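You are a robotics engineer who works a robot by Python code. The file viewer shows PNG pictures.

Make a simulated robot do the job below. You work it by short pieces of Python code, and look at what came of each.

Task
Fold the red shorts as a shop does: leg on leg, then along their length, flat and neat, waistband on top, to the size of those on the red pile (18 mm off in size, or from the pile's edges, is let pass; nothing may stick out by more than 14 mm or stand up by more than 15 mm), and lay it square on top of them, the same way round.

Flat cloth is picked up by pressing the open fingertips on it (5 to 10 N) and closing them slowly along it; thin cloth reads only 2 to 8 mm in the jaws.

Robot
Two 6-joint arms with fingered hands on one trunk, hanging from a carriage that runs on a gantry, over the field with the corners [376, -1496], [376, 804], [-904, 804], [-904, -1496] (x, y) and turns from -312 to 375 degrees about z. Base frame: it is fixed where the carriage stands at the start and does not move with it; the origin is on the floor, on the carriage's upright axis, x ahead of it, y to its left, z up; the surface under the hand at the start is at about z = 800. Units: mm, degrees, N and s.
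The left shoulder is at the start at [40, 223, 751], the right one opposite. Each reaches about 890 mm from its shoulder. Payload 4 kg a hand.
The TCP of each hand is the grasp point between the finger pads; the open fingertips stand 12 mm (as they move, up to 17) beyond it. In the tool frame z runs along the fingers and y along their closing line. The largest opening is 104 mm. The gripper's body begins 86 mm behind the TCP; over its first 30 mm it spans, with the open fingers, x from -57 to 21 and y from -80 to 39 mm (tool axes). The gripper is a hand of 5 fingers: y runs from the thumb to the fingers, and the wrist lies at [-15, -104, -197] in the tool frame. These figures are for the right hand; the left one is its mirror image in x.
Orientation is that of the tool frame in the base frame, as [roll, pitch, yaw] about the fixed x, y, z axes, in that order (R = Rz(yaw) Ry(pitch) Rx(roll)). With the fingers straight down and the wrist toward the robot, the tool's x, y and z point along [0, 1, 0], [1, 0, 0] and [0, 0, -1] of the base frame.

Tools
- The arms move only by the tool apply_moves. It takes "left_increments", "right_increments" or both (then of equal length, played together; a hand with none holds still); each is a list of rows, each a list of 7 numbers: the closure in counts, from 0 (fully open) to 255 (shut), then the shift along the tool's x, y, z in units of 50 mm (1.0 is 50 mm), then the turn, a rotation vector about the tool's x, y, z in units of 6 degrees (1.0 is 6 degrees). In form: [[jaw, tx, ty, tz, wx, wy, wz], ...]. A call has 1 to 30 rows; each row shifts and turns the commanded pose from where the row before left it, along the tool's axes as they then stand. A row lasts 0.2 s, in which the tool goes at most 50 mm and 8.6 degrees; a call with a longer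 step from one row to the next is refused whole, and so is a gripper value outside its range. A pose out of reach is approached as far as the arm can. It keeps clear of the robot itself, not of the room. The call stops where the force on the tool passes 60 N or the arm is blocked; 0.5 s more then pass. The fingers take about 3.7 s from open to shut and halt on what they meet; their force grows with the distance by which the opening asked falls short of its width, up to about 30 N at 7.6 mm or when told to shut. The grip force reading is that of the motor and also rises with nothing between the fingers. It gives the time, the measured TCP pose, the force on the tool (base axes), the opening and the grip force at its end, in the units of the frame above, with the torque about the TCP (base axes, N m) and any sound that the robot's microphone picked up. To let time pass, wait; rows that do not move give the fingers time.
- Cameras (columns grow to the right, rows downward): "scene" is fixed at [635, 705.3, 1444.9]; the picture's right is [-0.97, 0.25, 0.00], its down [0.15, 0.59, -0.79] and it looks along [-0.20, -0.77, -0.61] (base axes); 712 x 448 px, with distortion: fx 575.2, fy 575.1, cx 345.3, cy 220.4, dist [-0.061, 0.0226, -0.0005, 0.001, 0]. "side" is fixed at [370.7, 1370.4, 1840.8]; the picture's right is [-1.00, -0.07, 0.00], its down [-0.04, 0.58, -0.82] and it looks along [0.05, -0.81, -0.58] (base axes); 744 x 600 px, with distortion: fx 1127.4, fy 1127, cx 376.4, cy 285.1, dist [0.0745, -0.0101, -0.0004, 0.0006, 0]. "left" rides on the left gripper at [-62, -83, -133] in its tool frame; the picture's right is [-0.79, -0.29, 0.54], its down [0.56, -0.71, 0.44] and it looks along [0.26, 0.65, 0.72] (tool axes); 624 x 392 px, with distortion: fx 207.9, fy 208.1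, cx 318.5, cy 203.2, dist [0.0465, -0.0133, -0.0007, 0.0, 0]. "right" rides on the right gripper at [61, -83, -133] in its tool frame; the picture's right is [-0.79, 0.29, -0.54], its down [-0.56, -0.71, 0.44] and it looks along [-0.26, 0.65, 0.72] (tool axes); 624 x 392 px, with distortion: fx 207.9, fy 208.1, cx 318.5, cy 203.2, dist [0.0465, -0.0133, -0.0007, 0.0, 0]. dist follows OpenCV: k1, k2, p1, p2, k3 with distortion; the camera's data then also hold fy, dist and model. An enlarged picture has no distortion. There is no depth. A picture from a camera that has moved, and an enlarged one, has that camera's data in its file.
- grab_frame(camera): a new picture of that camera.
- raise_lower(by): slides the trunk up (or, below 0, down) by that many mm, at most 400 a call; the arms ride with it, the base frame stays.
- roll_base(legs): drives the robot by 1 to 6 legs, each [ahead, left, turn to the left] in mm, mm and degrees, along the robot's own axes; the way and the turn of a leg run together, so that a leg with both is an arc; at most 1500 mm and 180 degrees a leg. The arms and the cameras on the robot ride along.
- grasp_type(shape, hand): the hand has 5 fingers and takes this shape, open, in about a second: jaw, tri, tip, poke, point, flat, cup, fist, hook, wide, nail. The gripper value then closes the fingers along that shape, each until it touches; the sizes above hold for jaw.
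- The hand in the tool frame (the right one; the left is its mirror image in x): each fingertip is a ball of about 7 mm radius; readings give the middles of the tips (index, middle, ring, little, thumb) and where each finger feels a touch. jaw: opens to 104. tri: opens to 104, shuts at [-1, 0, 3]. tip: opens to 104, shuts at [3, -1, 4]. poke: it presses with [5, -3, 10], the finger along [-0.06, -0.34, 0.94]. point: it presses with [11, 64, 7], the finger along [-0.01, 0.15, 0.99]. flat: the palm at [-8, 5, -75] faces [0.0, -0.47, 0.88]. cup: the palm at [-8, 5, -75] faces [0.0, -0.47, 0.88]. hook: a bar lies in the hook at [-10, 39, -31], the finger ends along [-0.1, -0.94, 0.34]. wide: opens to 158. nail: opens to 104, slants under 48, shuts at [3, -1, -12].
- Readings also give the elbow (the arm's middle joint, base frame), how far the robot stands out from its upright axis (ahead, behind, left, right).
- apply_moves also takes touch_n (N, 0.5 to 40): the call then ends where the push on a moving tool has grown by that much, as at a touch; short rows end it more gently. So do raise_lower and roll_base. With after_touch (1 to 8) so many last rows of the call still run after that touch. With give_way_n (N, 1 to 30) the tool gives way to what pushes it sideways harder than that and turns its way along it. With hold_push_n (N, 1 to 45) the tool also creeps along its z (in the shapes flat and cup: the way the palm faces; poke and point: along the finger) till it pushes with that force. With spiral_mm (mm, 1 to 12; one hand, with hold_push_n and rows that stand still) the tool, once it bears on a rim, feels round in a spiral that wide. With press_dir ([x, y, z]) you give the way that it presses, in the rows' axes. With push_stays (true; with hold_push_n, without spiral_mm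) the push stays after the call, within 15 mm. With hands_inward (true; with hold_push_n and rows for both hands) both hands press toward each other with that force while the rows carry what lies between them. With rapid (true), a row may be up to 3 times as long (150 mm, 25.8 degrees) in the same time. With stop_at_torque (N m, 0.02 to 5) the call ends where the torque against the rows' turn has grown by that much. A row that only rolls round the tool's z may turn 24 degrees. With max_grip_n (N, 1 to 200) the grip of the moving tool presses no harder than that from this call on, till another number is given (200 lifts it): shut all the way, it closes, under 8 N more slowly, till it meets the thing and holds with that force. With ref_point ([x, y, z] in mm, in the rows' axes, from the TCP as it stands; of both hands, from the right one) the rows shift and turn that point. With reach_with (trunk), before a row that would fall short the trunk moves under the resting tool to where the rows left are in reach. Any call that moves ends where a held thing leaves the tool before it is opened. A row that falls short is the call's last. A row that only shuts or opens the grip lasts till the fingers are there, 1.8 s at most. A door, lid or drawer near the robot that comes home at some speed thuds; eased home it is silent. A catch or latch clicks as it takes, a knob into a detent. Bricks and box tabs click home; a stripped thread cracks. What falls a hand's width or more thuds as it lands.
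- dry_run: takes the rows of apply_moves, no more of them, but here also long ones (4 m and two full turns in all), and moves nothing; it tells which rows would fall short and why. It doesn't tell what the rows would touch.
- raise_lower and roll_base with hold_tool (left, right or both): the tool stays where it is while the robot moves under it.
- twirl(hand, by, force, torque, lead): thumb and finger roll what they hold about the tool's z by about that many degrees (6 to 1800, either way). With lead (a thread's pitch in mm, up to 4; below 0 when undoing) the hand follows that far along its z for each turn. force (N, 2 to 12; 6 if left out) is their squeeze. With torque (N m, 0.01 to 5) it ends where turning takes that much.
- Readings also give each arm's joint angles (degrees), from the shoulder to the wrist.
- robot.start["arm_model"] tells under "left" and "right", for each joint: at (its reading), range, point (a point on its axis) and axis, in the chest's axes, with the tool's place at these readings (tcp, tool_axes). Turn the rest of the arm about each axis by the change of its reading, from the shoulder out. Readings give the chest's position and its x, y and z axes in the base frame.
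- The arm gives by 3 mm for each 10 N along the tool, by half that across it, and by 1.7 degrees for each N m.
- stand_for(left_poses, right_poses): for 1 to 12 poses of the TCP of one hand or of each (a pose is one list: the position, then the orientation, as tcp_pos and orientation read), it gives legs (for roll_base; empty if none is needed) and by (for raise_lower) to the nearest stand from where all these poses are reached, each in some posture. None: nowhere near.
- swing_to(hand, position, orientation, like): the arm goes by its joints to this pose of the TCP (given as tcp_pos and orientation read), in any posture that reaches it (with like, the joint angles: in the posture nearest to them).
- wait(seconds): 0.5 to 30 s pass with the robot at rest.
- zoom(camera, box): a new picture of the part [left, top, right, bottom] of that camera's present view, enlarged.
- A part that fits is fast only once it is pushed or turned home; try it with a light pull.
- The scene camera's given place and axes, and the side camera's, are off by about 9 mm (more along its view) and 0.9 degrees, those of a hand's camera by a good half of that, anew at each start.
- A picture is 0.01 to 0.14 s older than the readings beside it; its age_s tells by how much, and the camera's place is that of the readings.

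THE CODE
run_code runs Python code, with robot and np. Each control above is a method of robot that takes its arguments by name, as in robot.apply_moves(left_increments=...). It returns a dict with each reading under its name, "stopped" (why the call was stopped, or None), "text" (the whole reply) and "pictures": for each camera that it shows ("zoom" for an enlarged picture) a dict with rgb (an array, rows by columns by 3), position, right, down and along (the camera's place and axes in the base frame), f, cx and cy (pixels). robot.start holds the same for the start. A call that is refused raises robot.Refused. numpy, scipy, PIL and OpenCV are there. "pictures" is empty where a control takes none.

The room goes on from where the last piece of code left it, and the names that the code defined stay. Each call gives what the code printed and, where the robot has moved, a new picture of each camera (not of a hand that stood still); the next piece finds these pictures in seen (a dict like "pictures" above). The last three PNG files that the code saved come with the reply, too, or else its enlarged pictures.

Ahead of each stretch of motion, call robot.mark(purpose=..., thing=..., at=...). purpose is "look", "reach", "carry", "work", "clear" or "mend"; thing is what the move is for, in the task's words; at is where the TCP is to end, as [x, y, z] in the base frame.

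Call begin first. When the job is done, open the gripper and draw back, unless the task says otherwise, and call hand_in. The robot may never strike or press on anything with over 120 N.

Request:
begin()

```text
The code runs in /workdir/runs/start0.
t: 0.0
left_tcp_pos: [451.6, 419.3, 981.1]
left_orientation: [179.9, 0.1, 90.0]
left_ft_force: [0.0, 0.0, 0.0]
left_ft_torque: [0.0, 0.0, 0.0]
left_gripper_width: 103.5
left_grip_force: 0.1
left_shape: jaw
left_fingertips: [[-10.7, 57.9, 4.2], [10.8, 59.1, 3.5], [31.5, 58.7, -0.6], [55.2, 54.8, -18.0], [0.0, -58.8, 2.4]]
left_joint angles: [0.8, 146.7, 0.0, 66.3, -27.3, 74.2, 166.8]
left_elbow: [66.0, 412.0, 1039.0]
right_tcp_pos: [619.9, -52.0, 980.7]
right_orientation: [-180.0, 0.1, 90.1]
right_ft_force: [0.0, 0.0, 0.0]
right_ft_torque: [0.0, 0.0, 0.0]
right_gripper_width: 103.8
right_grip_force: 0.1
right_shape: jaw
right_fingertips: [[10.9, 58.5, 3.5], [-9.4, 58.7, 3.9], [-31.2, 59.4, -0.5], [-55.3, 54.6, -18.3], [0.6, -58.7, 2.3]]
right_joint angles: [129.9, -19.2, 0.0, 4.3, 1.0, -97.1, 19.2]
right_elbow: [270.0, -110.0, 983.0]
trunk travel left (down, up): [-84.0, 716.0]
robot x, y, heading: [-3.5, -0.7, 0.0]
stands out: [700.0, 90.0, 540.0, 290.0]
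chest position: [0.0, -0.0, 751.2]
chest axes: [[1.0, 0.0, 0.0], [0.0, 1.0, 0.0], [0.0, 0.0, 1.0]]
at 0 s; pictures: scene, right, left, side
```

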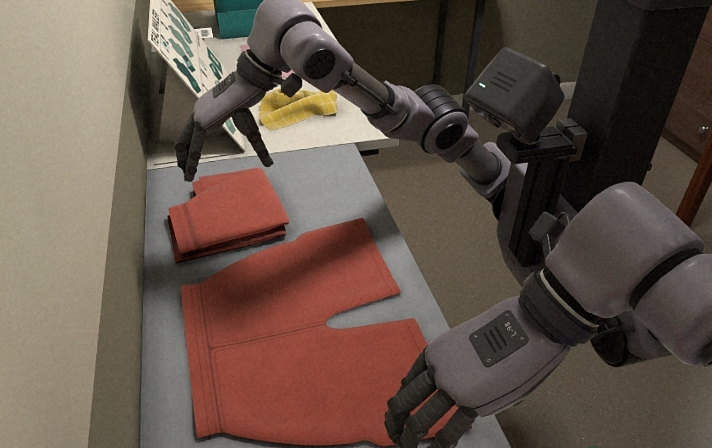

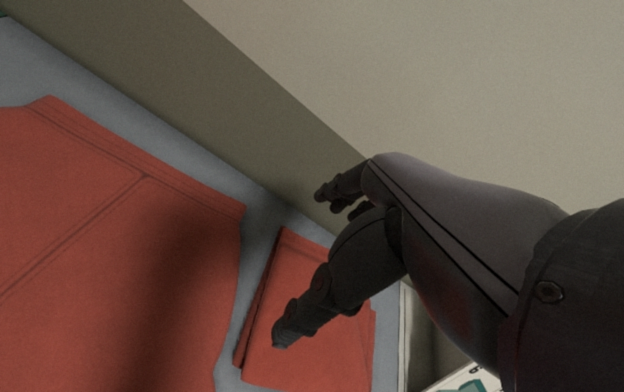

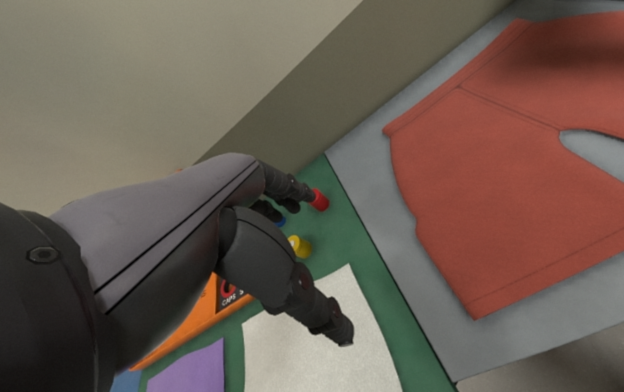

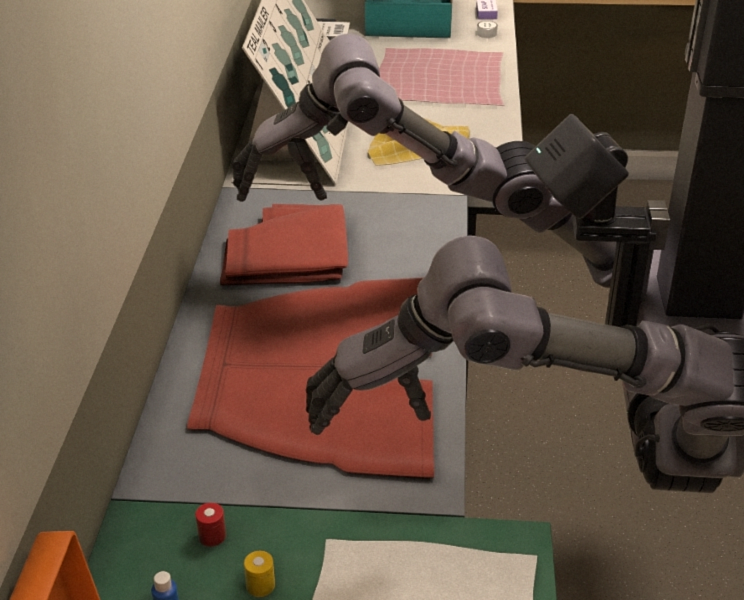

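```python
import numpy as np, cv2, pickle
from PIL import Image
print(robot.start.keys())
for k,v in robot.start['pictures'].items():
    print(k,{a:(b if a!='rgb' else b.shape) for a,b in v.items()})
print(robot.start['arm_model'])
z1=robot.zoom(camera='scene',box=[150,150,310,280])
z2=robot.zoom(camera='side',box=[200,185,370,305])
z3=robot.zoom(camera='side',box=[170,260,470,500])
for i,z in enumerate([z1,z2,z3]):
    p=z['pictures']['zoom']
    print({a:(b if a!='rgb' else b.shape) for a,b in p.items()})
    Image.fromarray(p['rgb']).save(f'z{i}.png')
```

```text
dict_keys(['stopped', 'text', 't', 'left_tcp_pos', 'left_orientation', 'left_ft_force', 'left_ft_torque', 'left_gripper_width', 'left_grip_force', 'left_shape', 'left_fingertips', 'left_joint angles', 'left_elbow', 'right_tcp_pos', 'right_orientation', 'right_ft_force', 'right_ft_torque', 'right_gripper_width', 'right_grip_force', 'right_shape', 'right_fingertips', 'right_joint angles', 'right_elbow', 'trunk travel left (down, up)', 'robot x, y, heading', 'stands out', 'chest position', 'chest axes', 'pictures', 'arm_model'])
scene {'position': array([ 635. ,  705.3, 1444.9]), 'right': array([-0.9678,  0.2517,  0.    ]), 'down': array([ 0.1537,  0.5908, -0.792 ]), 'along': array([-0.1994, -0.7665, -0.6105]), 'f': 575.2, 'cx': 345.3, 'cy': 220.4, 'fy': 575.1, 'dist': array([-0.061 ,  0.0226, -0.0005,  0.001 ,  0.    ]), 'model': 'radial', 'age_s': 0.023, 'rgb': (448, 712, 3)}
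right {'position': array([ 538.1,    9.2, 1113.4]), 'right': array([ 0.2895, -0.7879,  0.5435]), 'down': array([-0.7048, -0.5597, -0.4359]), 'along': array([ 0.6477, -0.2569, -0.7174]), 'f': 207.9, 'cx': 318.5, 'cy': 203.2, 'fy': 208.1, 'dist': array([ 0.0465, -0.0133, -0.0007,  0.    ,  0.    ]), 'model': 'radial', 'age_s': 0.019, 'rgb': (392, 624, 3)}
left {'position': array([ 369.3,  357.1, 1113. ]), 'right': array([-0.2871, -0.7892, -0.5429]), 'down': array([-0.7048,  0.5579, -0.4382]), 'along': array([ 0.6488,  0.2568, -0.7164]), 'f': 207.9, 'cx': 318.5, 'cy': 203.2, 'fy': 208.1, 'dist': array([ 0.0465, -0.0133, -0.0007,  0.    ,  0.    ]), 'model': 'radial', 'age_s': 0.034, 'rgb': (392, 624, 3)}
side {'position': array([ 370.7, 1370.4, 1840.8]), 'right': array([-0.9979, -0.0652,  0.    ]), 'down': array([-0.0377,  0.5778, -0.8153]), 'along': array([ 0.0531, -0.8135, -0.5791]), 'f': 1127.4, 'cx': 376.4, 'cy': 285.1, 'fy': 1127.0, 'dist': array([ 0.0745, -0.0101, -0.0004,  0.0006,  0.    ]), 'model': 'radial', 'age_s': 0.033, 'rgb': (600, 744, 3)}
{'left': {'at': [0.76, 146.68, 0.0, 66.33, -27.35, 74.23, 166.81], 'range': [[-66.0, 170.0], [-23.0, 147.0], [0.0, 0.0], [2.0, 144.0], [-164.0, 164.0], [-115.0, 115.0], [-172.0, 172.0]], 'point': [[40.0, 152.4, 0.0], [40.0, 223.0, 0.0], [38.8, 279.7, 86.3], [66.4, 412.0, 288.0], [144.0, 449.0, 345.3], [346.9, 434.4, 427.0], [380.0, 434.4, 383.1]], 'axis': [[0.0, -1.0, 0.0], [0.9999, 0.0, 0.0133], [0.0, 0.0, 0.0], [0.0073, 0.8356, -0.5492], [-0.9113, -0.2205, -0.3476], [-0.1826, 0.9733, -0.1387], [-0.6028, 0.0006, 0.7979]], 'slides': [False, False, False, False, False, False, False], 'tcp': [451.6, 419.3, 229.9], 'tool_axes': [[-0.0005, 1.0, -0.0012], [1.0, 0.0005, 0.0012], [0.0012, -0.0012, -1.0]]}, 'right': {'at': [129.94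, -19.18, 0.0, 4.25, 1.01, -97.07, 19.15], 'range': [[-66.0, 170.0], [-23.0, 147.0], [0.0, 0.0], [2.0, 144.0], [-164.0, 164.0], [-115.0, 115.0], [-172.0, 172.0]], 'point': [[40.0, -152.3, 0.0], [40.0, -223.0, 0.0], [114.7, -189.1, 62.6], [269.7, -109.9, 231.9], [357.4, -76.8, 275.5], [515.6, -67.0, 426.8], [548.7, -67.0, 382.9]], 'axis': [[0.0, -1.0, 0.0], [0.642, 0.0, -0.7667], [0.0, 0.0, 0.0], [0.2519, -0.9445, 0.211], [0.6745, 0.3277, 0.6616], [0.2642, -0.9439, 0.1982], [0.6011, 0.0004, -0.7992]], 'slides': [False, False, False, False, False, False, False], 'tcp': [619.8, -52.0, 229.5], 'tool_axes': [[-0.0021, 1.0, -0.001], [1.0, 0.0021, -0.0009], [-0.0009, -0.001, -1.0]]}}
{'position': array([ 635. ,  705.3, 1444.9]), 'right': array([-0.9678,  0.2517,  0.    ]), 'down': array([ 0.1537,  0.5908, -0.792 ]), 'along': array([-0.1994, -0.7665, -0.6105]), 'f': 1970.1, 'cx': 753.7, 'cy': 242.8, 'age_s': 0.023, 'rgb': (449, 712, 3)}
{'position': array([ 370.7, 1370.4, 1840.8]), 'right': array([-0.9979, -0.0652,  0.    ]), 'down': array([-0.0377,  0.5778, -0.8153]), 'along': array([ 0.0531, -0.8135, -0.5791]), 'f': 4942.7, 'cx': 772.1, 'cy': 477.2, 'age_s': 0.033, 'rgb': (603, 744, 3)}
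{'position': array([ 370.7, 1370.4, 1840.8]), 'right': array([-0.9979, -0.0652,  0.    ]), 'down': array([-0.0377,  0.5778, -0.8153]), 'along': array([ 0.0531, -0.8135, -0.5791]), 'f': 2801.0, 'cx': 511.6, 'cy': 66.1, 'age_s': 0.033, 'rgb': (603, 744, 3)}
at 0 s; pictures: z0.png, z1.png, z2.png
```

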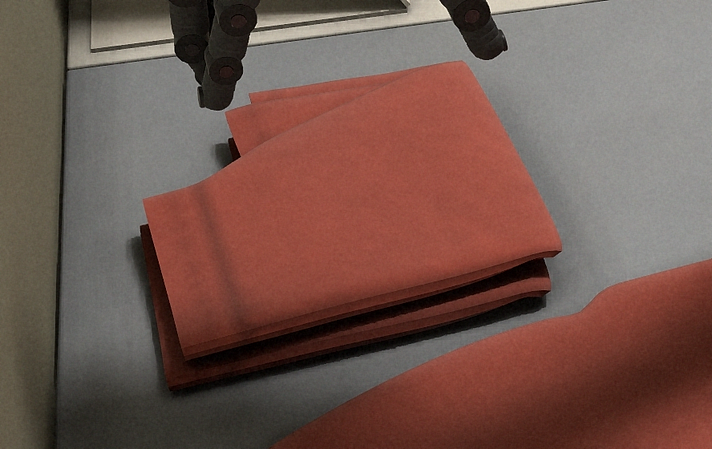

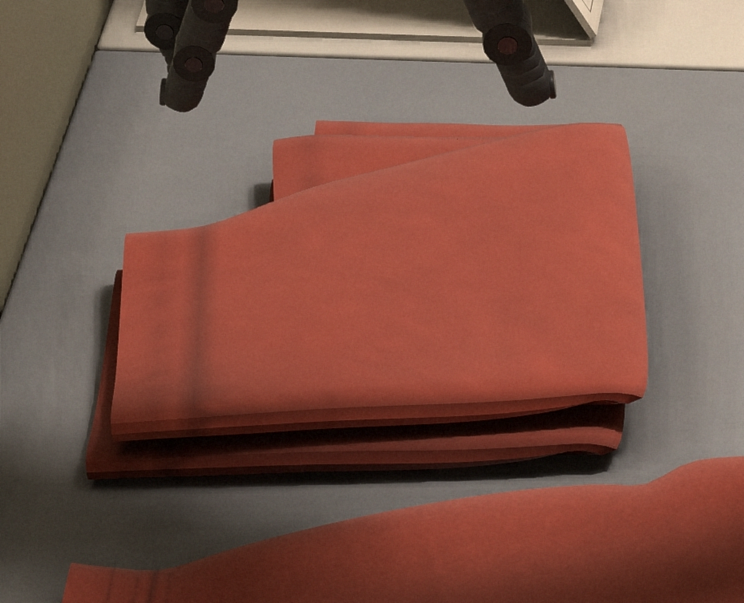

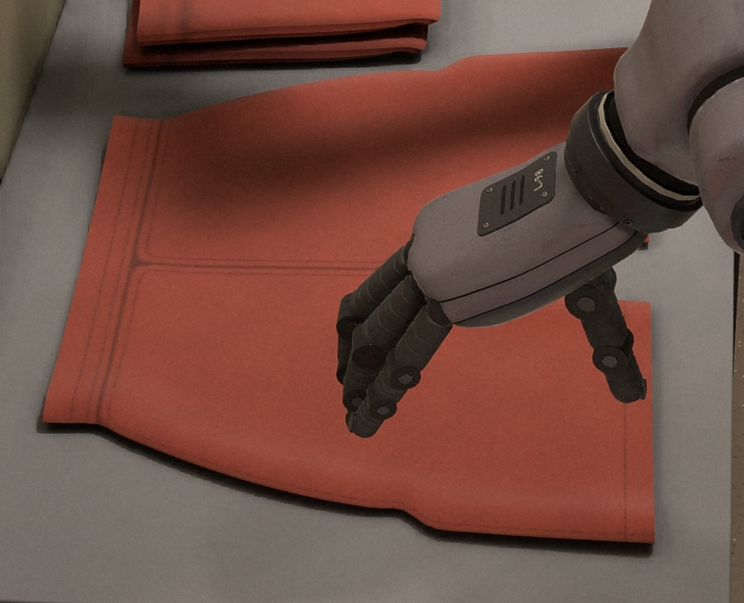

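```python
from scipy.spatial.transform import Rotation as Rot
def proj(p,P):
    P=np.asarray(P,float); d=P-p['position']
    x=d@p['right']; y=d@p['down']; z=d@p['along']
    x=x/z; y=y/z
    if 'dist' in p:
        k1,k2,p1,p2,k3=p['dist']; r2=x*x+y*y
        rad=1+k1*r2+k2*r2**2+k3*r2**3
        x,y=x*rad+2*p1*x*y+p2*(r2+2*x*x), y*rad+p1*(r2+2*y*y)+2*p2*x*y
        bad=(z<=0)|(r2>4.5)
    else: bad=z<=0
    u=p['f']*x+p['cx']; v=p.get('fy',p['f'])*y+p['cy']
    return np.stack([np.where(bad,-1e4,u),np.where(bad,-1e4,v)],-1)
def ray(p,uv):
    K=np.array([[p['f'],0,p['cx']],[0,p.get('fy',p['f']),p['cy']],[0,0,1]])
    if 'dist' in p:
        n=cv2.undistortPointsIter(np.array(uv,float).reshape(-1,1,2),K,np.array(p['dist']),None,None,(3,100,1e-9)).reshape(2)
    else: n=np.array([(uv[0]-p['cx'])/p['f'],(uv[1]-p['cy'])/p['f']])
    d=n[0]*p['right']+n[1]*p['down']+p['along']
    return d/np.linalg.norm(d)
def unp(p,uv,z):
    d=ray(p,uv); return p['position']+d*(z-p['position'][2])/d[2]
def tri(obs):
    A=np.zeros((3,3));b=np.zeros(3)
    for p,uv in obs:
        d=ray(p,uv);M=np.eye(3)-np.outer(d,d);A+=M;b+=M@p['position']
    X=np.linalg.solve(A,b)
    return X,[round(float(np.linalg.norm(np.cross(X-p['position'],ray(p,uv)))),1) for p,uv in obs]
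def ortho(p,z=800,xr=(230,830),yr=(-400,500),s=1.2,grid=50,gain=1.0):
    # up = +x, left = +y
    W=int((yr[1]-yr[0])*s);H=int((xr[1]-xr[0])*s)
    ys=yr[1]-np.arange(W)/s; xs=xr[1]-np.arange(H)/s
    Y,X=np.meshgrid(ys,xs)
    uv=proj(p,np.stack([X,Y,np.full_like(X,z)],-1)).astype(np.float32)
    im=cv2.remap(p['rgb'],uv[...,0],uv[...,1],cv2.INTER_CUBIC)
    im=np.clip(im.astype(float)*gain,0,255).astype(np.uint8)
    if grid:
        ov=im.copy()
        for x in range(int(np.ceil(xr[0]/grid))*grid,xr[1],grid):
            r=int(round((xr[1]-x)*s)); cv2.line(ov,(0,r),(W,r),(0,255,255),1); cv2.putText(im,str(x),(2,r-2),0,0.4,(255,255,0),1);cv2.putText(ov,str(x),(2,r-2),0,0.4,(255,255,0),1)
        for y in range(int(np.ceil(yr[0]/grid))*grid,yr[1],grid):
            c=int(round((yr[1]-y)*s)); cv2.line(ov,(c,0),(c,H),(0,255,255),1); cv2.putText(im,str(y),(c+2,12),0,0.4,(255,255,0),1);cv2.putText(ov,str(y),(c+2,12),0,0.4,(255,255,0),1)
        im=cv2.addWeighted(im,0.75,ov,0.25,0)
    return im
def save(n,im): Image.fromarray(im).save(n)
P0=robot.start['pictures']
save('o1.png',ortho(P0['scene'],gain=1.3)); save('o2.png',ortho(P0['side'],gain=1.3))
save('o3.png',np.vstack([ortho(P0['left'],gain=1.3),ortho(P0['right'],gain=1.3)]))
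```

```text
at 0 s; pictures: o1.png, o2.png, o3.png
```

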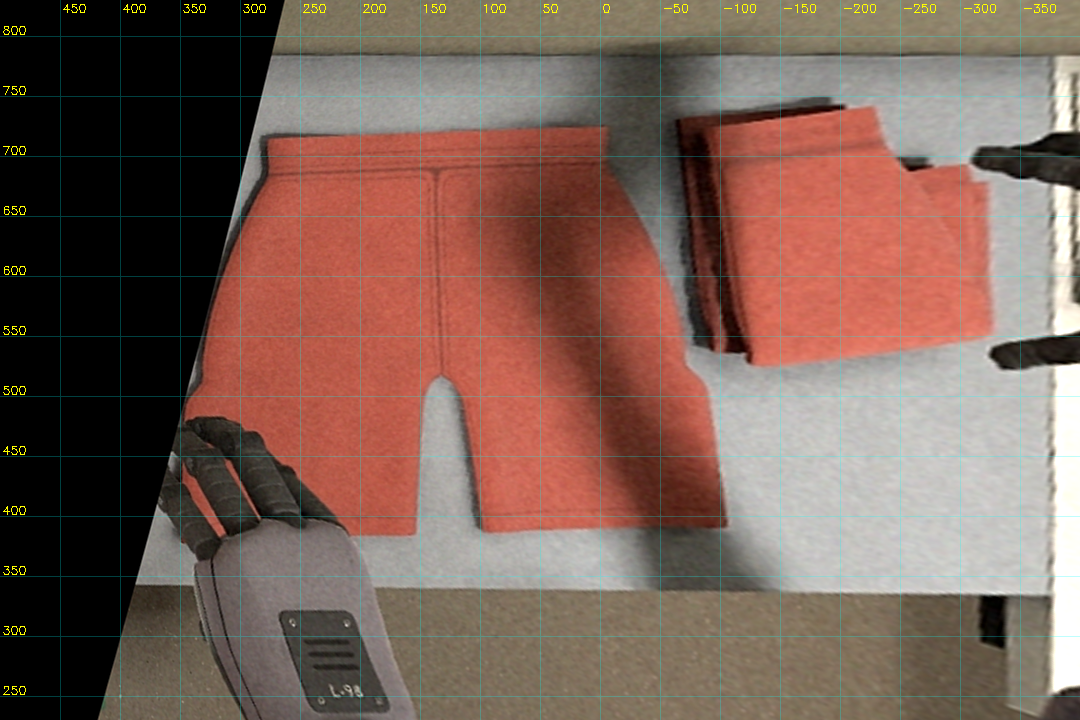

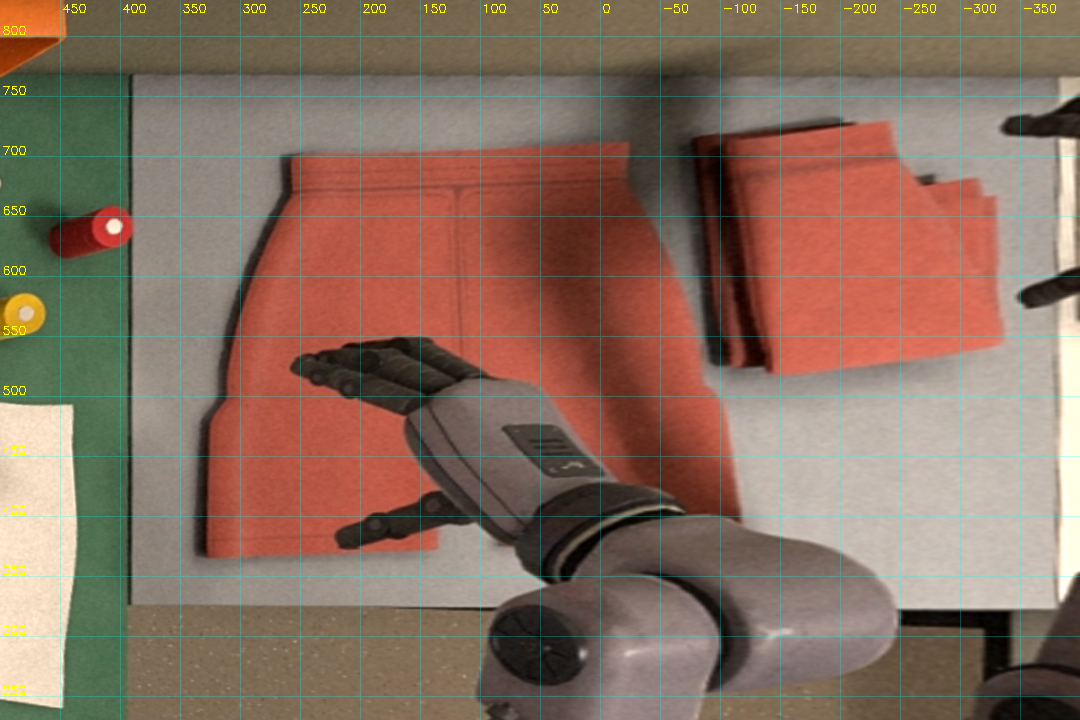

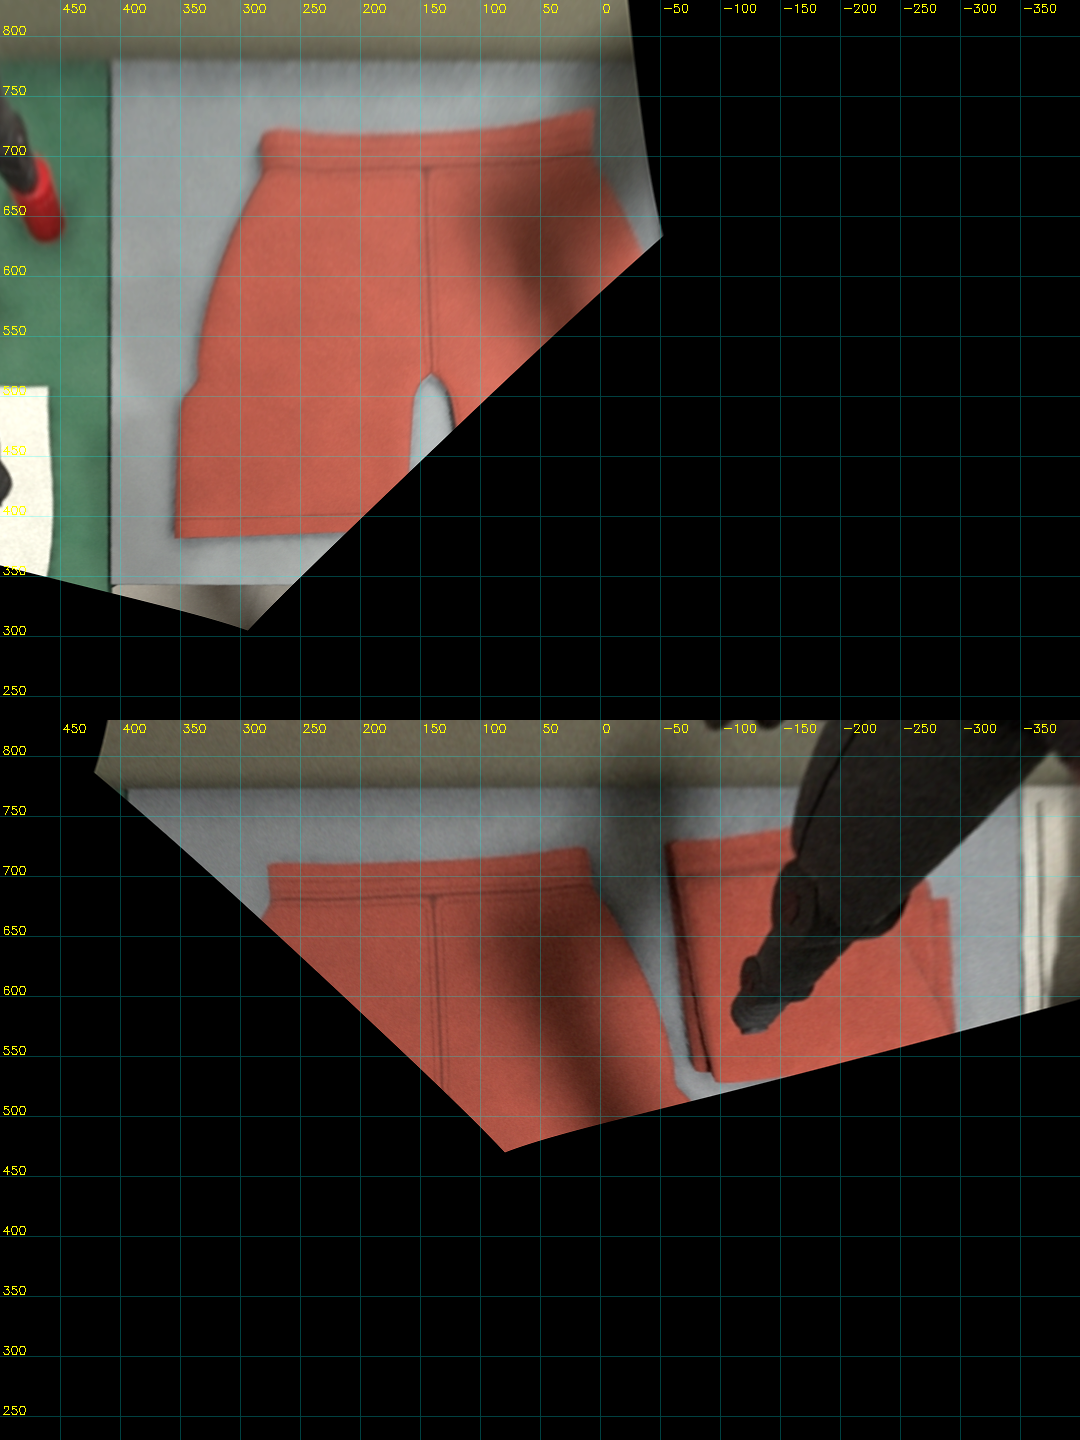

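```python
def Z(cam,box,name=None,gain=1.0):
    p=robot.zoom(camera=cam,box=box)['pictures']['zoom']
    if name: save(name,np.clip(p['rgb'].astype(float)*gain,0,255).astype(np.uint8))
    return p
za=Z('right',[200,190,400,392],'a.png',1.5)
zb=Z('left',[370,100,624,340],'b.png',1.4)
zc=Z('scene',[165,265,345,448],'c.png',1.4)
```

```text
at 0 s; pictures: a.png, b.png, c.png
```

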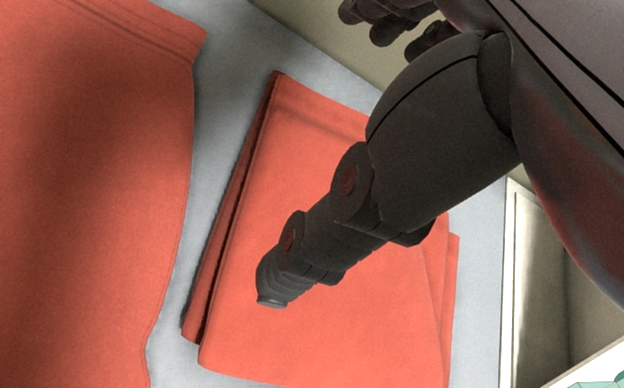

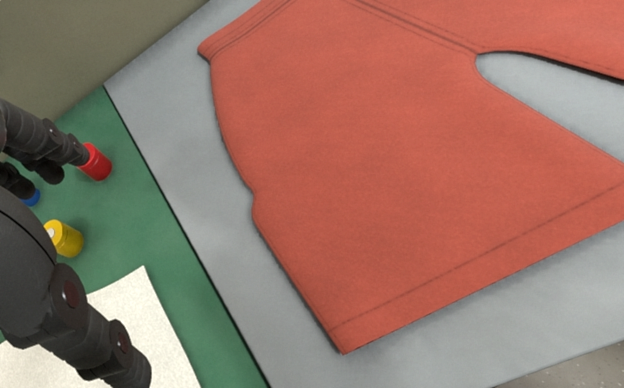

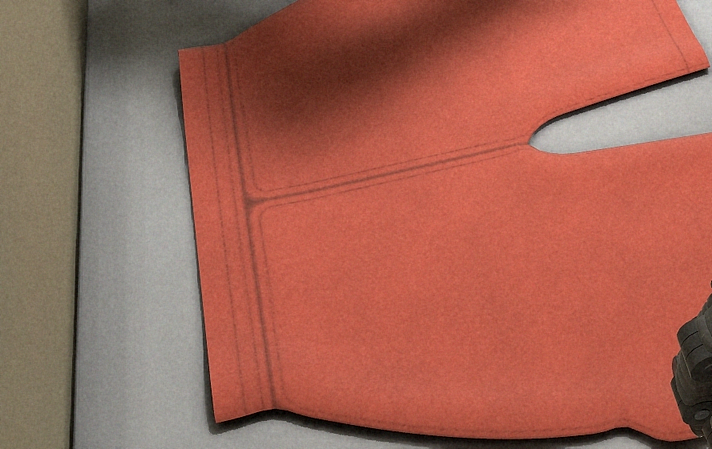

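```python
zd=Z('side',[210,215,290,295],'a.png',1.4)
ze=Z('side',[280,215,360,295],'b.png',1.4)
zf=Z('side',[320,410,450,500],'c.png',1.4)
```

```text
at 0 s; pictures: a.png, b.png, c.png
```

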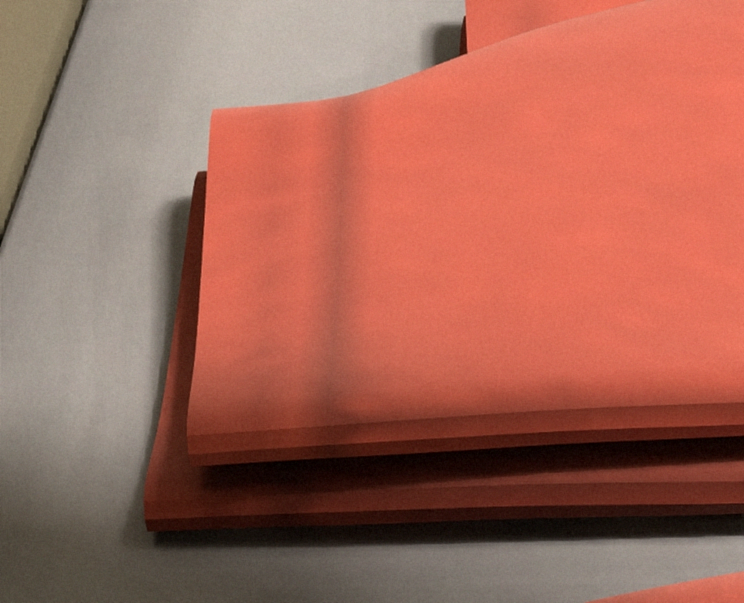

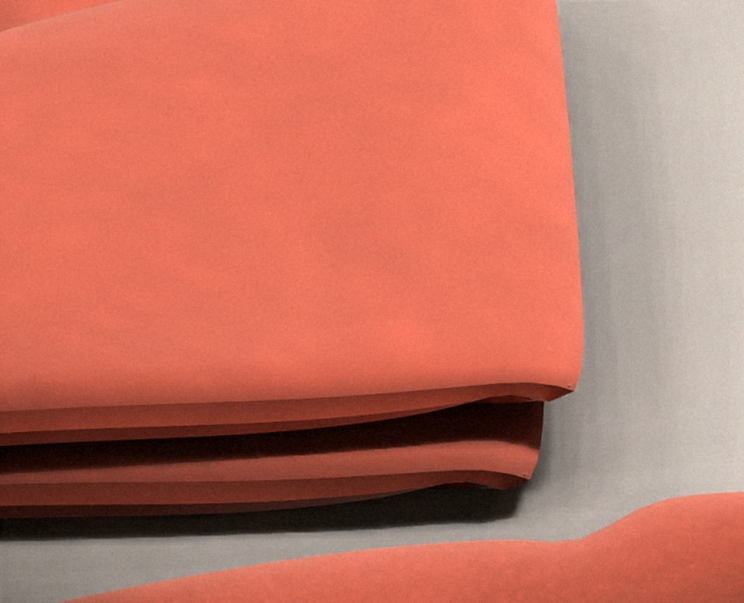

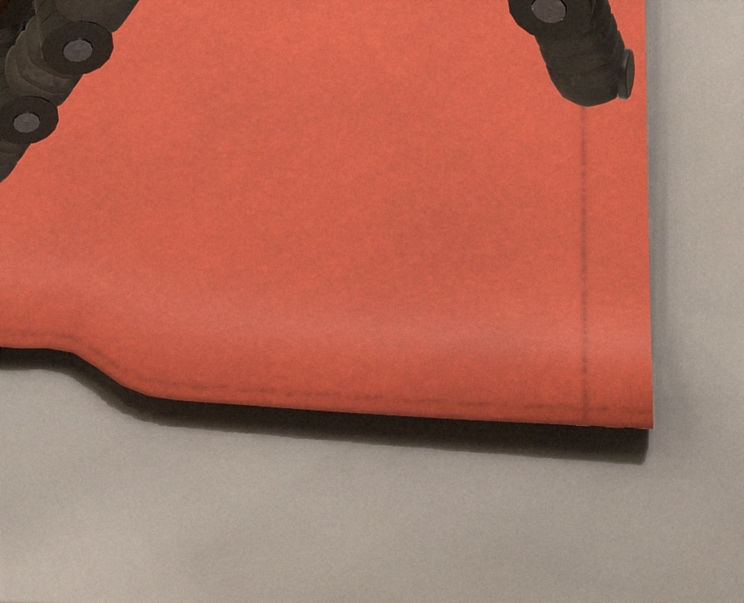

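```python
feat={'WL':(718,275,808),'WR':(724,3,808),'T':(687,137,803),'C':(517,135,803),'HLo':(383,348,808),'HLi':(385,153,805),'HRi':(388,100,805),'HRo':(392,-100,808),
'NL':(340,405,800),'FL':(778,405,800),'FR':(778,-358,800),'NR':(338,-360,800),
'PWL':(725,-52,835),'PWR':(738,-185,835),'PFL':(538,-80,835),'PFR':(555,-275,835),'PH1':(690,-265,825),'PH2':(678,-280,820),'PWL0':(728,-55,808),'PFL0':(540,-78,812)}
def patch(cam,p,uv,half=20,out=240,gain=1.4):
    # returns sharp patch & its camera
    H,W=p['rgb'].shape[:2]
    bw=W/6;bh=H/6
    l=min(max(uv[0]-bw/2,0),W-bw-1);t=min(max(uv[1]-bh/2,0),H-bh-1)
    z=robot.zoom(camera=cam,box=[int(l),int(t),int(l+bw),int(t+bh)])['pictures']['zoom']
    z=dict(z)
    for k in ('position','right','down','along'): z[k]=p[k]
    c=proj(z,p['position']+ray(p,uv)*500)
    sc=out/(2*half)/(z['f']/p['f'])
    M=np.array([[sc,0,out/2-sc*c[0]],[0,sc,out/2-sc*c[1]]])
    im=cv2.warpAffine(z['rgb'],M,(out,out),flags=cv2.INTER_CUBIC)
    q=dict(z);q['f']=z['f']*sc;q['cx']=z['cx']*sc+M[0,2];q['cy']=z['cy']*sc+M[1,2];q['rgb']=np.clip(im*gain,0,255).astype(np.uint8)
    return q
def mosaic(cam,p,feat,half=22,out=200,cols=5,name='a.png'):
    tiles=[];cams={}
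    for k,X in feat.items():
        uv=proj(p,np.array(X,float));H,W=p['rgb'].shape[:2]
        if not(-5<uv[0]<W+5 and -5<uv[1]<H+5): continue
        q=patch(cam,p,uv,half,out); i=len(tiles)
        im=q['rgb'].copy(); cv2.putText(im,k,(3,14),0,0.5,(255,255,0),1)
        im[0,:]=255;im[:,0]=255
        q['cx']+=(i%cols)*out;q['cy']+=(i//cols)*out
        cams[k]=q;tiles.append(im)
    while len(tiles)%cols: tiles.append(np.zeros((out,out,3),np.uint8))
    save(name,np.vstack([np.hstack(tiles[i:i+cols]) for i in range(0,len(tiles),cols)]))
    return cams
M={}
M['scene']=mosaic('scene',P0['scene'],feat,name='a.png')
M['side']=mosaic('side',P0['side'],feat,half=26,name='b.png')
```

```text
at 0 s; pictures: a.png, b.png
```

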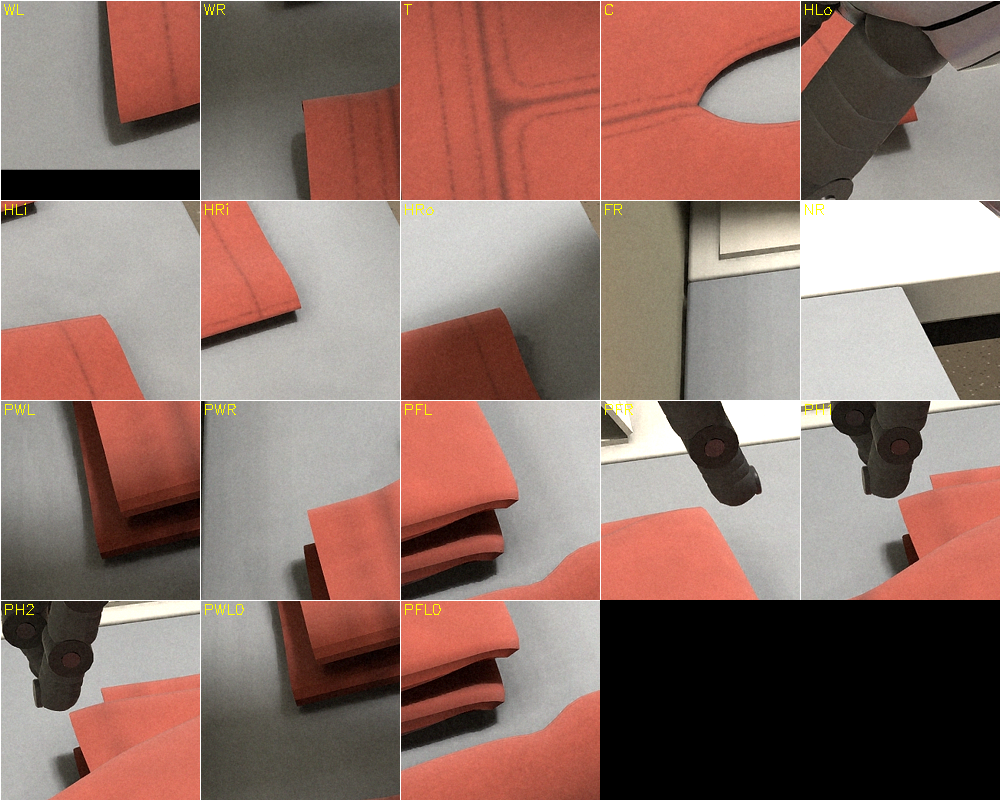

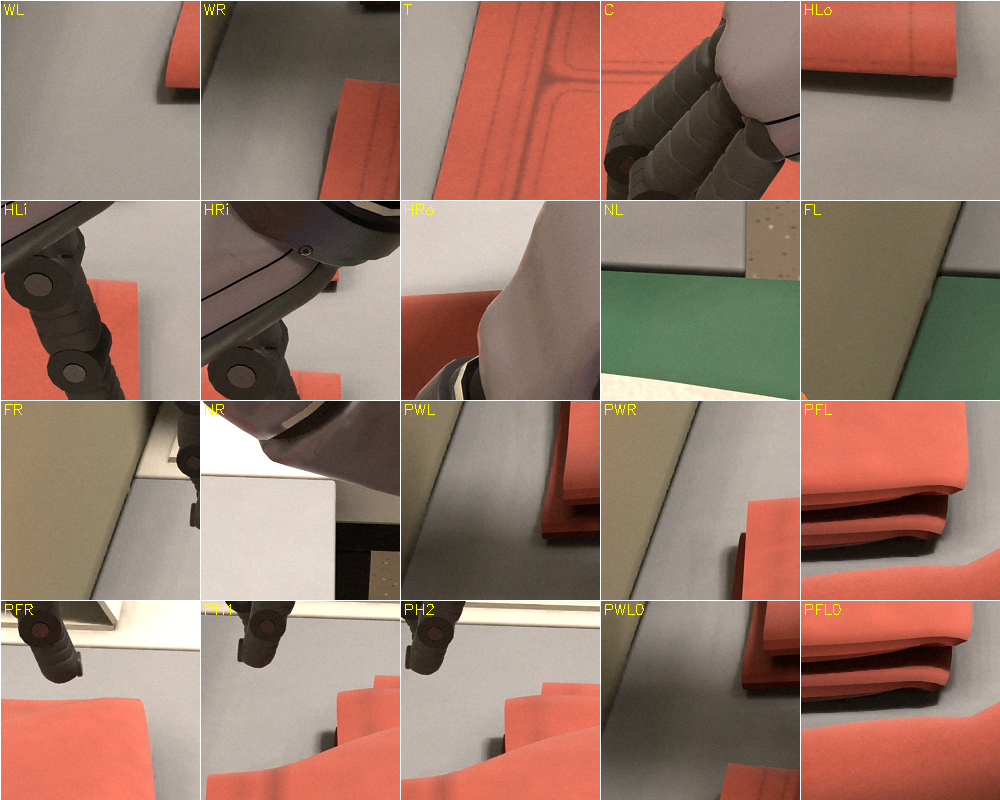

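```python
M['left']=mosaic('left',P0['left'],feat,name='c.png')
M['right']=mosaic('right',P0['right'],feat,name='d.png')
```

```text
at 0 s; pictures: c.png, d.png
```

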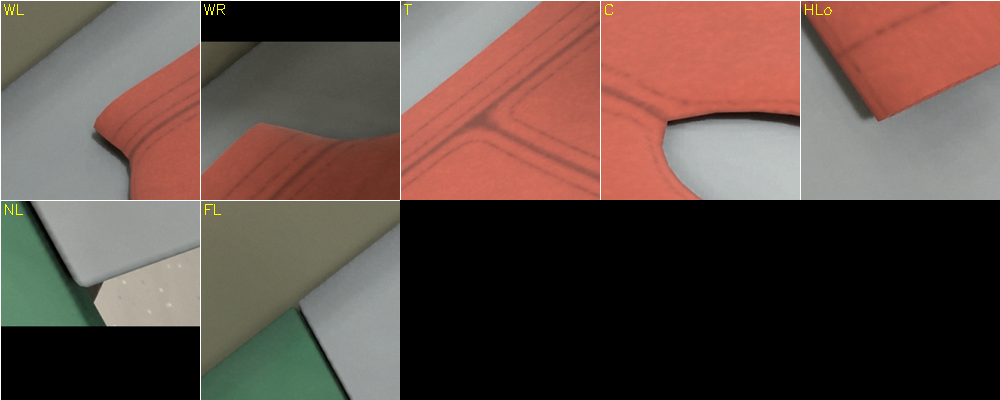

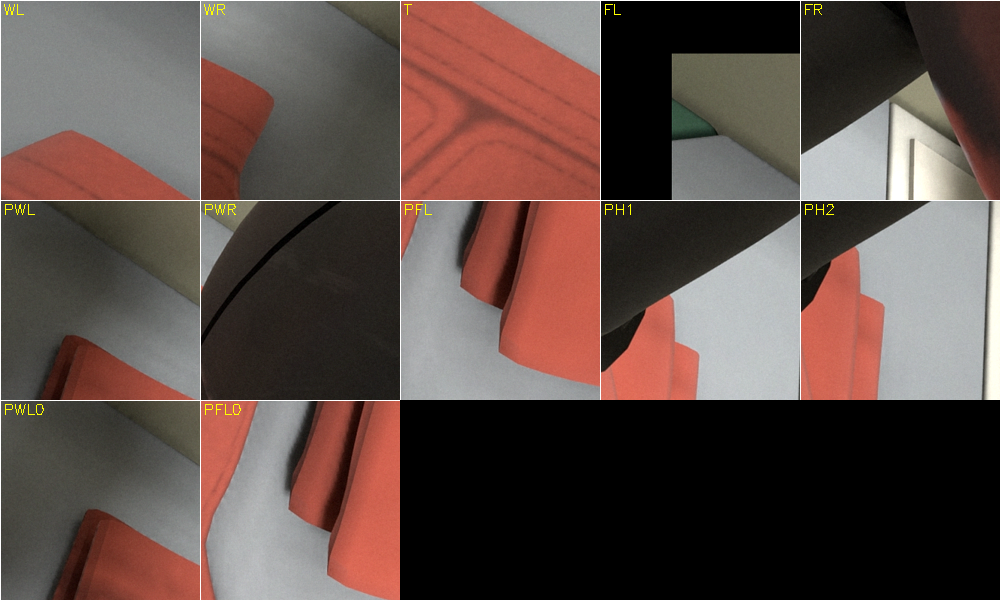

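```python
from scipy.optimize import least_squares
O={'scene':dict(WL=(121,123),WR=(303,100),T=(497,107),C=(699,106),HLo=(917,120),HLi=(102,315),HRi=(301,308),HRo=(500,308),FR=(688,283),NR=(901,287),PWL=(129,516),PWR=(308,510),PFL=(518,500),PFR=(700,507),PH1=(899,499),PH2=(102,688),PWL0=(299,707),PFL0=(503,701)),
'side':dict(WL=(166,87),WR=(345,79),T=(548,77),HLo=(957,77),HLi=(137,282),HRi=(339,279),NL=(745,269),FL=(938,272),FR=(134,478),NR=(335,481),PWL=(565,503),PWR=(748,501),PFL=(965,488),PFR=(141,699),PH1=(338,693),PH2=(543,683),PWL0=(743,688),PFL0=(947,685)),
'left':dict(WL=(94,126),WR=(260,123),T=(484,122),C=(667,122),HLo=(879,121),NL=(84,287),FL=(299,303)),
'right':dict(WL=(70,130),WR=(274,100),T=(480,113),FL=(722,135),FR=(889,102),PFL=(499,351),PH1=(672,296),PH2=(884,304),PWL0=(88,510),PFL0=(289,509))}
obs=[]
for c in O:
    for k,uv in O[c].items(): obs.append((c,k,P0[c],ray(M[c][k],uv)))
obs.append(('right','PWL',P0['right'],ray(M['right']['PWL0'],(101,521))))
def Rm(o): return Rot.from_euler('xyz',o,degrees=True).as_matrix()
S=robot.start
known={'RT':np.array(S['right_tcp_pos'])+Rm(S['right_orientation'])@np.array(S['right_fingertips'][4]),
       'LT':np.array(S['left_tcp_pos'])+Rm(S['left_orientation'])@np.array(S['left_fingertips'][4])}
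obs.append(('scene','RT',P0['scene'],ray(M['scene']['PFR'],(737,485))))
obs.append(('side','RT',P0['side'],ray(M['side']['PFR'],(59,665))))
obs.append(('side','LT',P0['side'],ray(zf,(588,62))))
names=list(feat);cams=['scene','side','left','right']
def camaxes(p): return np.stack([p['right'],p['down'],p['along']],1)
def corr(p,d):
    q=dict(p);A=camaxes(p);A2=A@Rot.from_rotvec(np.radians(d[3:])).as_matrix()
    q['position']=p['position']+A@d[:3];q['right'],q['down'],q['along']=A2.T;return q
def res(x,verbose=False):
    D={c:x[6*i:6*i+6] for i,c in enumerate(cams)};X={k:x[25+3*i:28+3*i] for i,k in enumerate(names)};X.update(known);zt=x[24]
    r=[]
    for c,k,p,d in obs:
        q=corr(p,D[c]);dl=camaxes(p).T@d;dw=camaxes(q)@dl
        e=np.cross(X[k]-q['position'],dw);r+=list(e/(1.5 if k in('RT','LT','WR','PFR','PWL') else 0.8))
        if verbose: print(c,k,round(np.linalg.norm(e),1),end='; ')
    for c in cams:
        s=1 if c in('scene','side') else 0.55
        r+=list(D[c][:3]/(s*np.array([5,5,8])))+list(D[c][3:]/(0.55*s))
    for k in('NL','FL','FR','NR'): r.append((X[k][2]-zt)/0.7)
    r.append((zt-800)/6); r.append((X['HRo'][2]-X['HLo'][2])/3)
    return np.array(r)
x0=np.concatenate([np.zeros(24),[800],np.array([feat[k] for k in names],float).ravel()])
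sol=least_squares(res,x0,loss='soft_l1');x=sol.x
res(x,True);print()
DC={c:x[6*i:6*i+6] for i,c in enumerate(cams)}
for c in cams: print(c,DC[c].round(2))
print('table',x[24])
XF={k:x[25+3*i:28+3*i] for i,k in enumerate(names)}
for k in names: print(k,XF[k].round(1))
```

```text
scene WL 0.4; scene WR 0.4; scene T 1.5; scene C 0.1; scene HLo 0.1; scene HLi 0.2; scene HRi 0.1; scene HRo 0.0; scene FR 0.3; scene NR 0.3; scene PWL 1.6; scene PWR 0.3; scene PFL 0.4; scene PFR 0.1; scene PH1 0.4; scene PH2 0.2; scene PWL0 0.9; scene PFL0 0.6; side WL 0.7; side WR 0.3; side T 0.6; side HLo 0.0; side HLi 0.2; side HRi 0.1; side NL 0.2; side FL 0.7; side FR 0.5; side NR 0.3; side PWL 0.5; side PWR 0.3; side PFL 0.5; side PFR 0.1; side PH1 0.5; side PH2 0.3; side PWL0 0.2; side PFL0 0.7; left WL 0.4; left WR 2.2; left T 0.9; left C 0.1; left HLo 0.1; left NL 0.2; left FL 0.4; right WL 0.8; right WR 1.4; right T 0.8; right FL 0.8; right FR 0.8; right PFL 0.2; right PH1 0.1; right PH2 0.2; right PWL0 1.1; right PFL0 0.2; right PWL 1.1; scene RT 1.0; side RT 0.9; side LT 0.3; 
scene [  1.55 -14.48   6.67  -0.87  -0.15  -0.27]
side [-2.4   5.09 -5.86 -0.09 -0.46  0.09]
left [ 1.83 -2.04 -6.61  0.05  0.11 -0.22]
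right [ 2.08 -2.72 -5.65  0.15  0.51  0.11]
table 797.898822333138
WL [711.7 277.4 805.2]
WR [721.5  10.5 814.5]
T [685.2 138.7 804.3]
C [516.8 134.1 802.1]
HLo [378.1 349.1 807.9]
HLi [386.3 156.8 805.8]
HRi [388.7 101.  805. ]
HRo [395.3 -93.2 807.9]
NL [339.1 402.  798. ]
FL [782.3 402.7 797.8]
FR [ 783.  -365.8  797.8]
NR [ 339.2 -364.   798. ]
PWL [717.9 -58.2 819.9]
PWR [ 735.8 -183.4  826.8]
PFL [529.8 -90.8 823.8]
PFR [ 555.7 -284.1  820.6]
PH1 [ 690.8 -260.7  822.8]
PH2 [ 677.1 -280.5  819.9]
PWL0 [728.8 -55.6 803.8]
PFL0 [538.4 -79.5 808.5]
at 0 s; pictures: none, as the robot has not moved
```

```python
def C(cam,p): return corr(p,DC[cam])
a=ortho(C('scene',z1['pictures']['zoom']),z=826,xr=(490,790),yr=(-320,-20),s=2,gain=1.4,grid=20)
b=ortho(C('side',z2['pictures']['zoom']),z=826,xr=(490,790),yr=(-320,-20),s=2,gain=1.4,grid=20)
c=ortho(C('right',za),z=826,xr=(490,790),yr=(-320,-20),s=2,gain=1.4,grid=20)
save('a.png',np.hstack([a,b,c]))
save('b.png',ortho(C('scene',P0['scene']),z=805,xr=(320,800),yr=(-320,420),s=1.6,gain=1.3))
# wall band boundary intersected with plane x=785
for cam,uvs in (('scene',[(132,40),(90,440)]),('side',[(240,15),(5,515)]),('left',[(355,5),(200,160)]),('right',[(190,5),(360,160)])):
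    p=C(cam,P0[cam])
    for uv in uvs:
        d=ray(p,uv);print(cam,(p['position']+d*(785-p['position'][0])/d[0]).round(0))
```

```text
scene [ 785. -636.  976.]
scene [785. 369. 979.]
side [ 785. -667. 1003.]
side [ 785.  647. 1032.]
left [785. 222. 983.]
left [785. 610. 975.]
right [785. 168. 980.]
right [785. -78. 971.]
at 0 s; pictures: a.png, b.png
```

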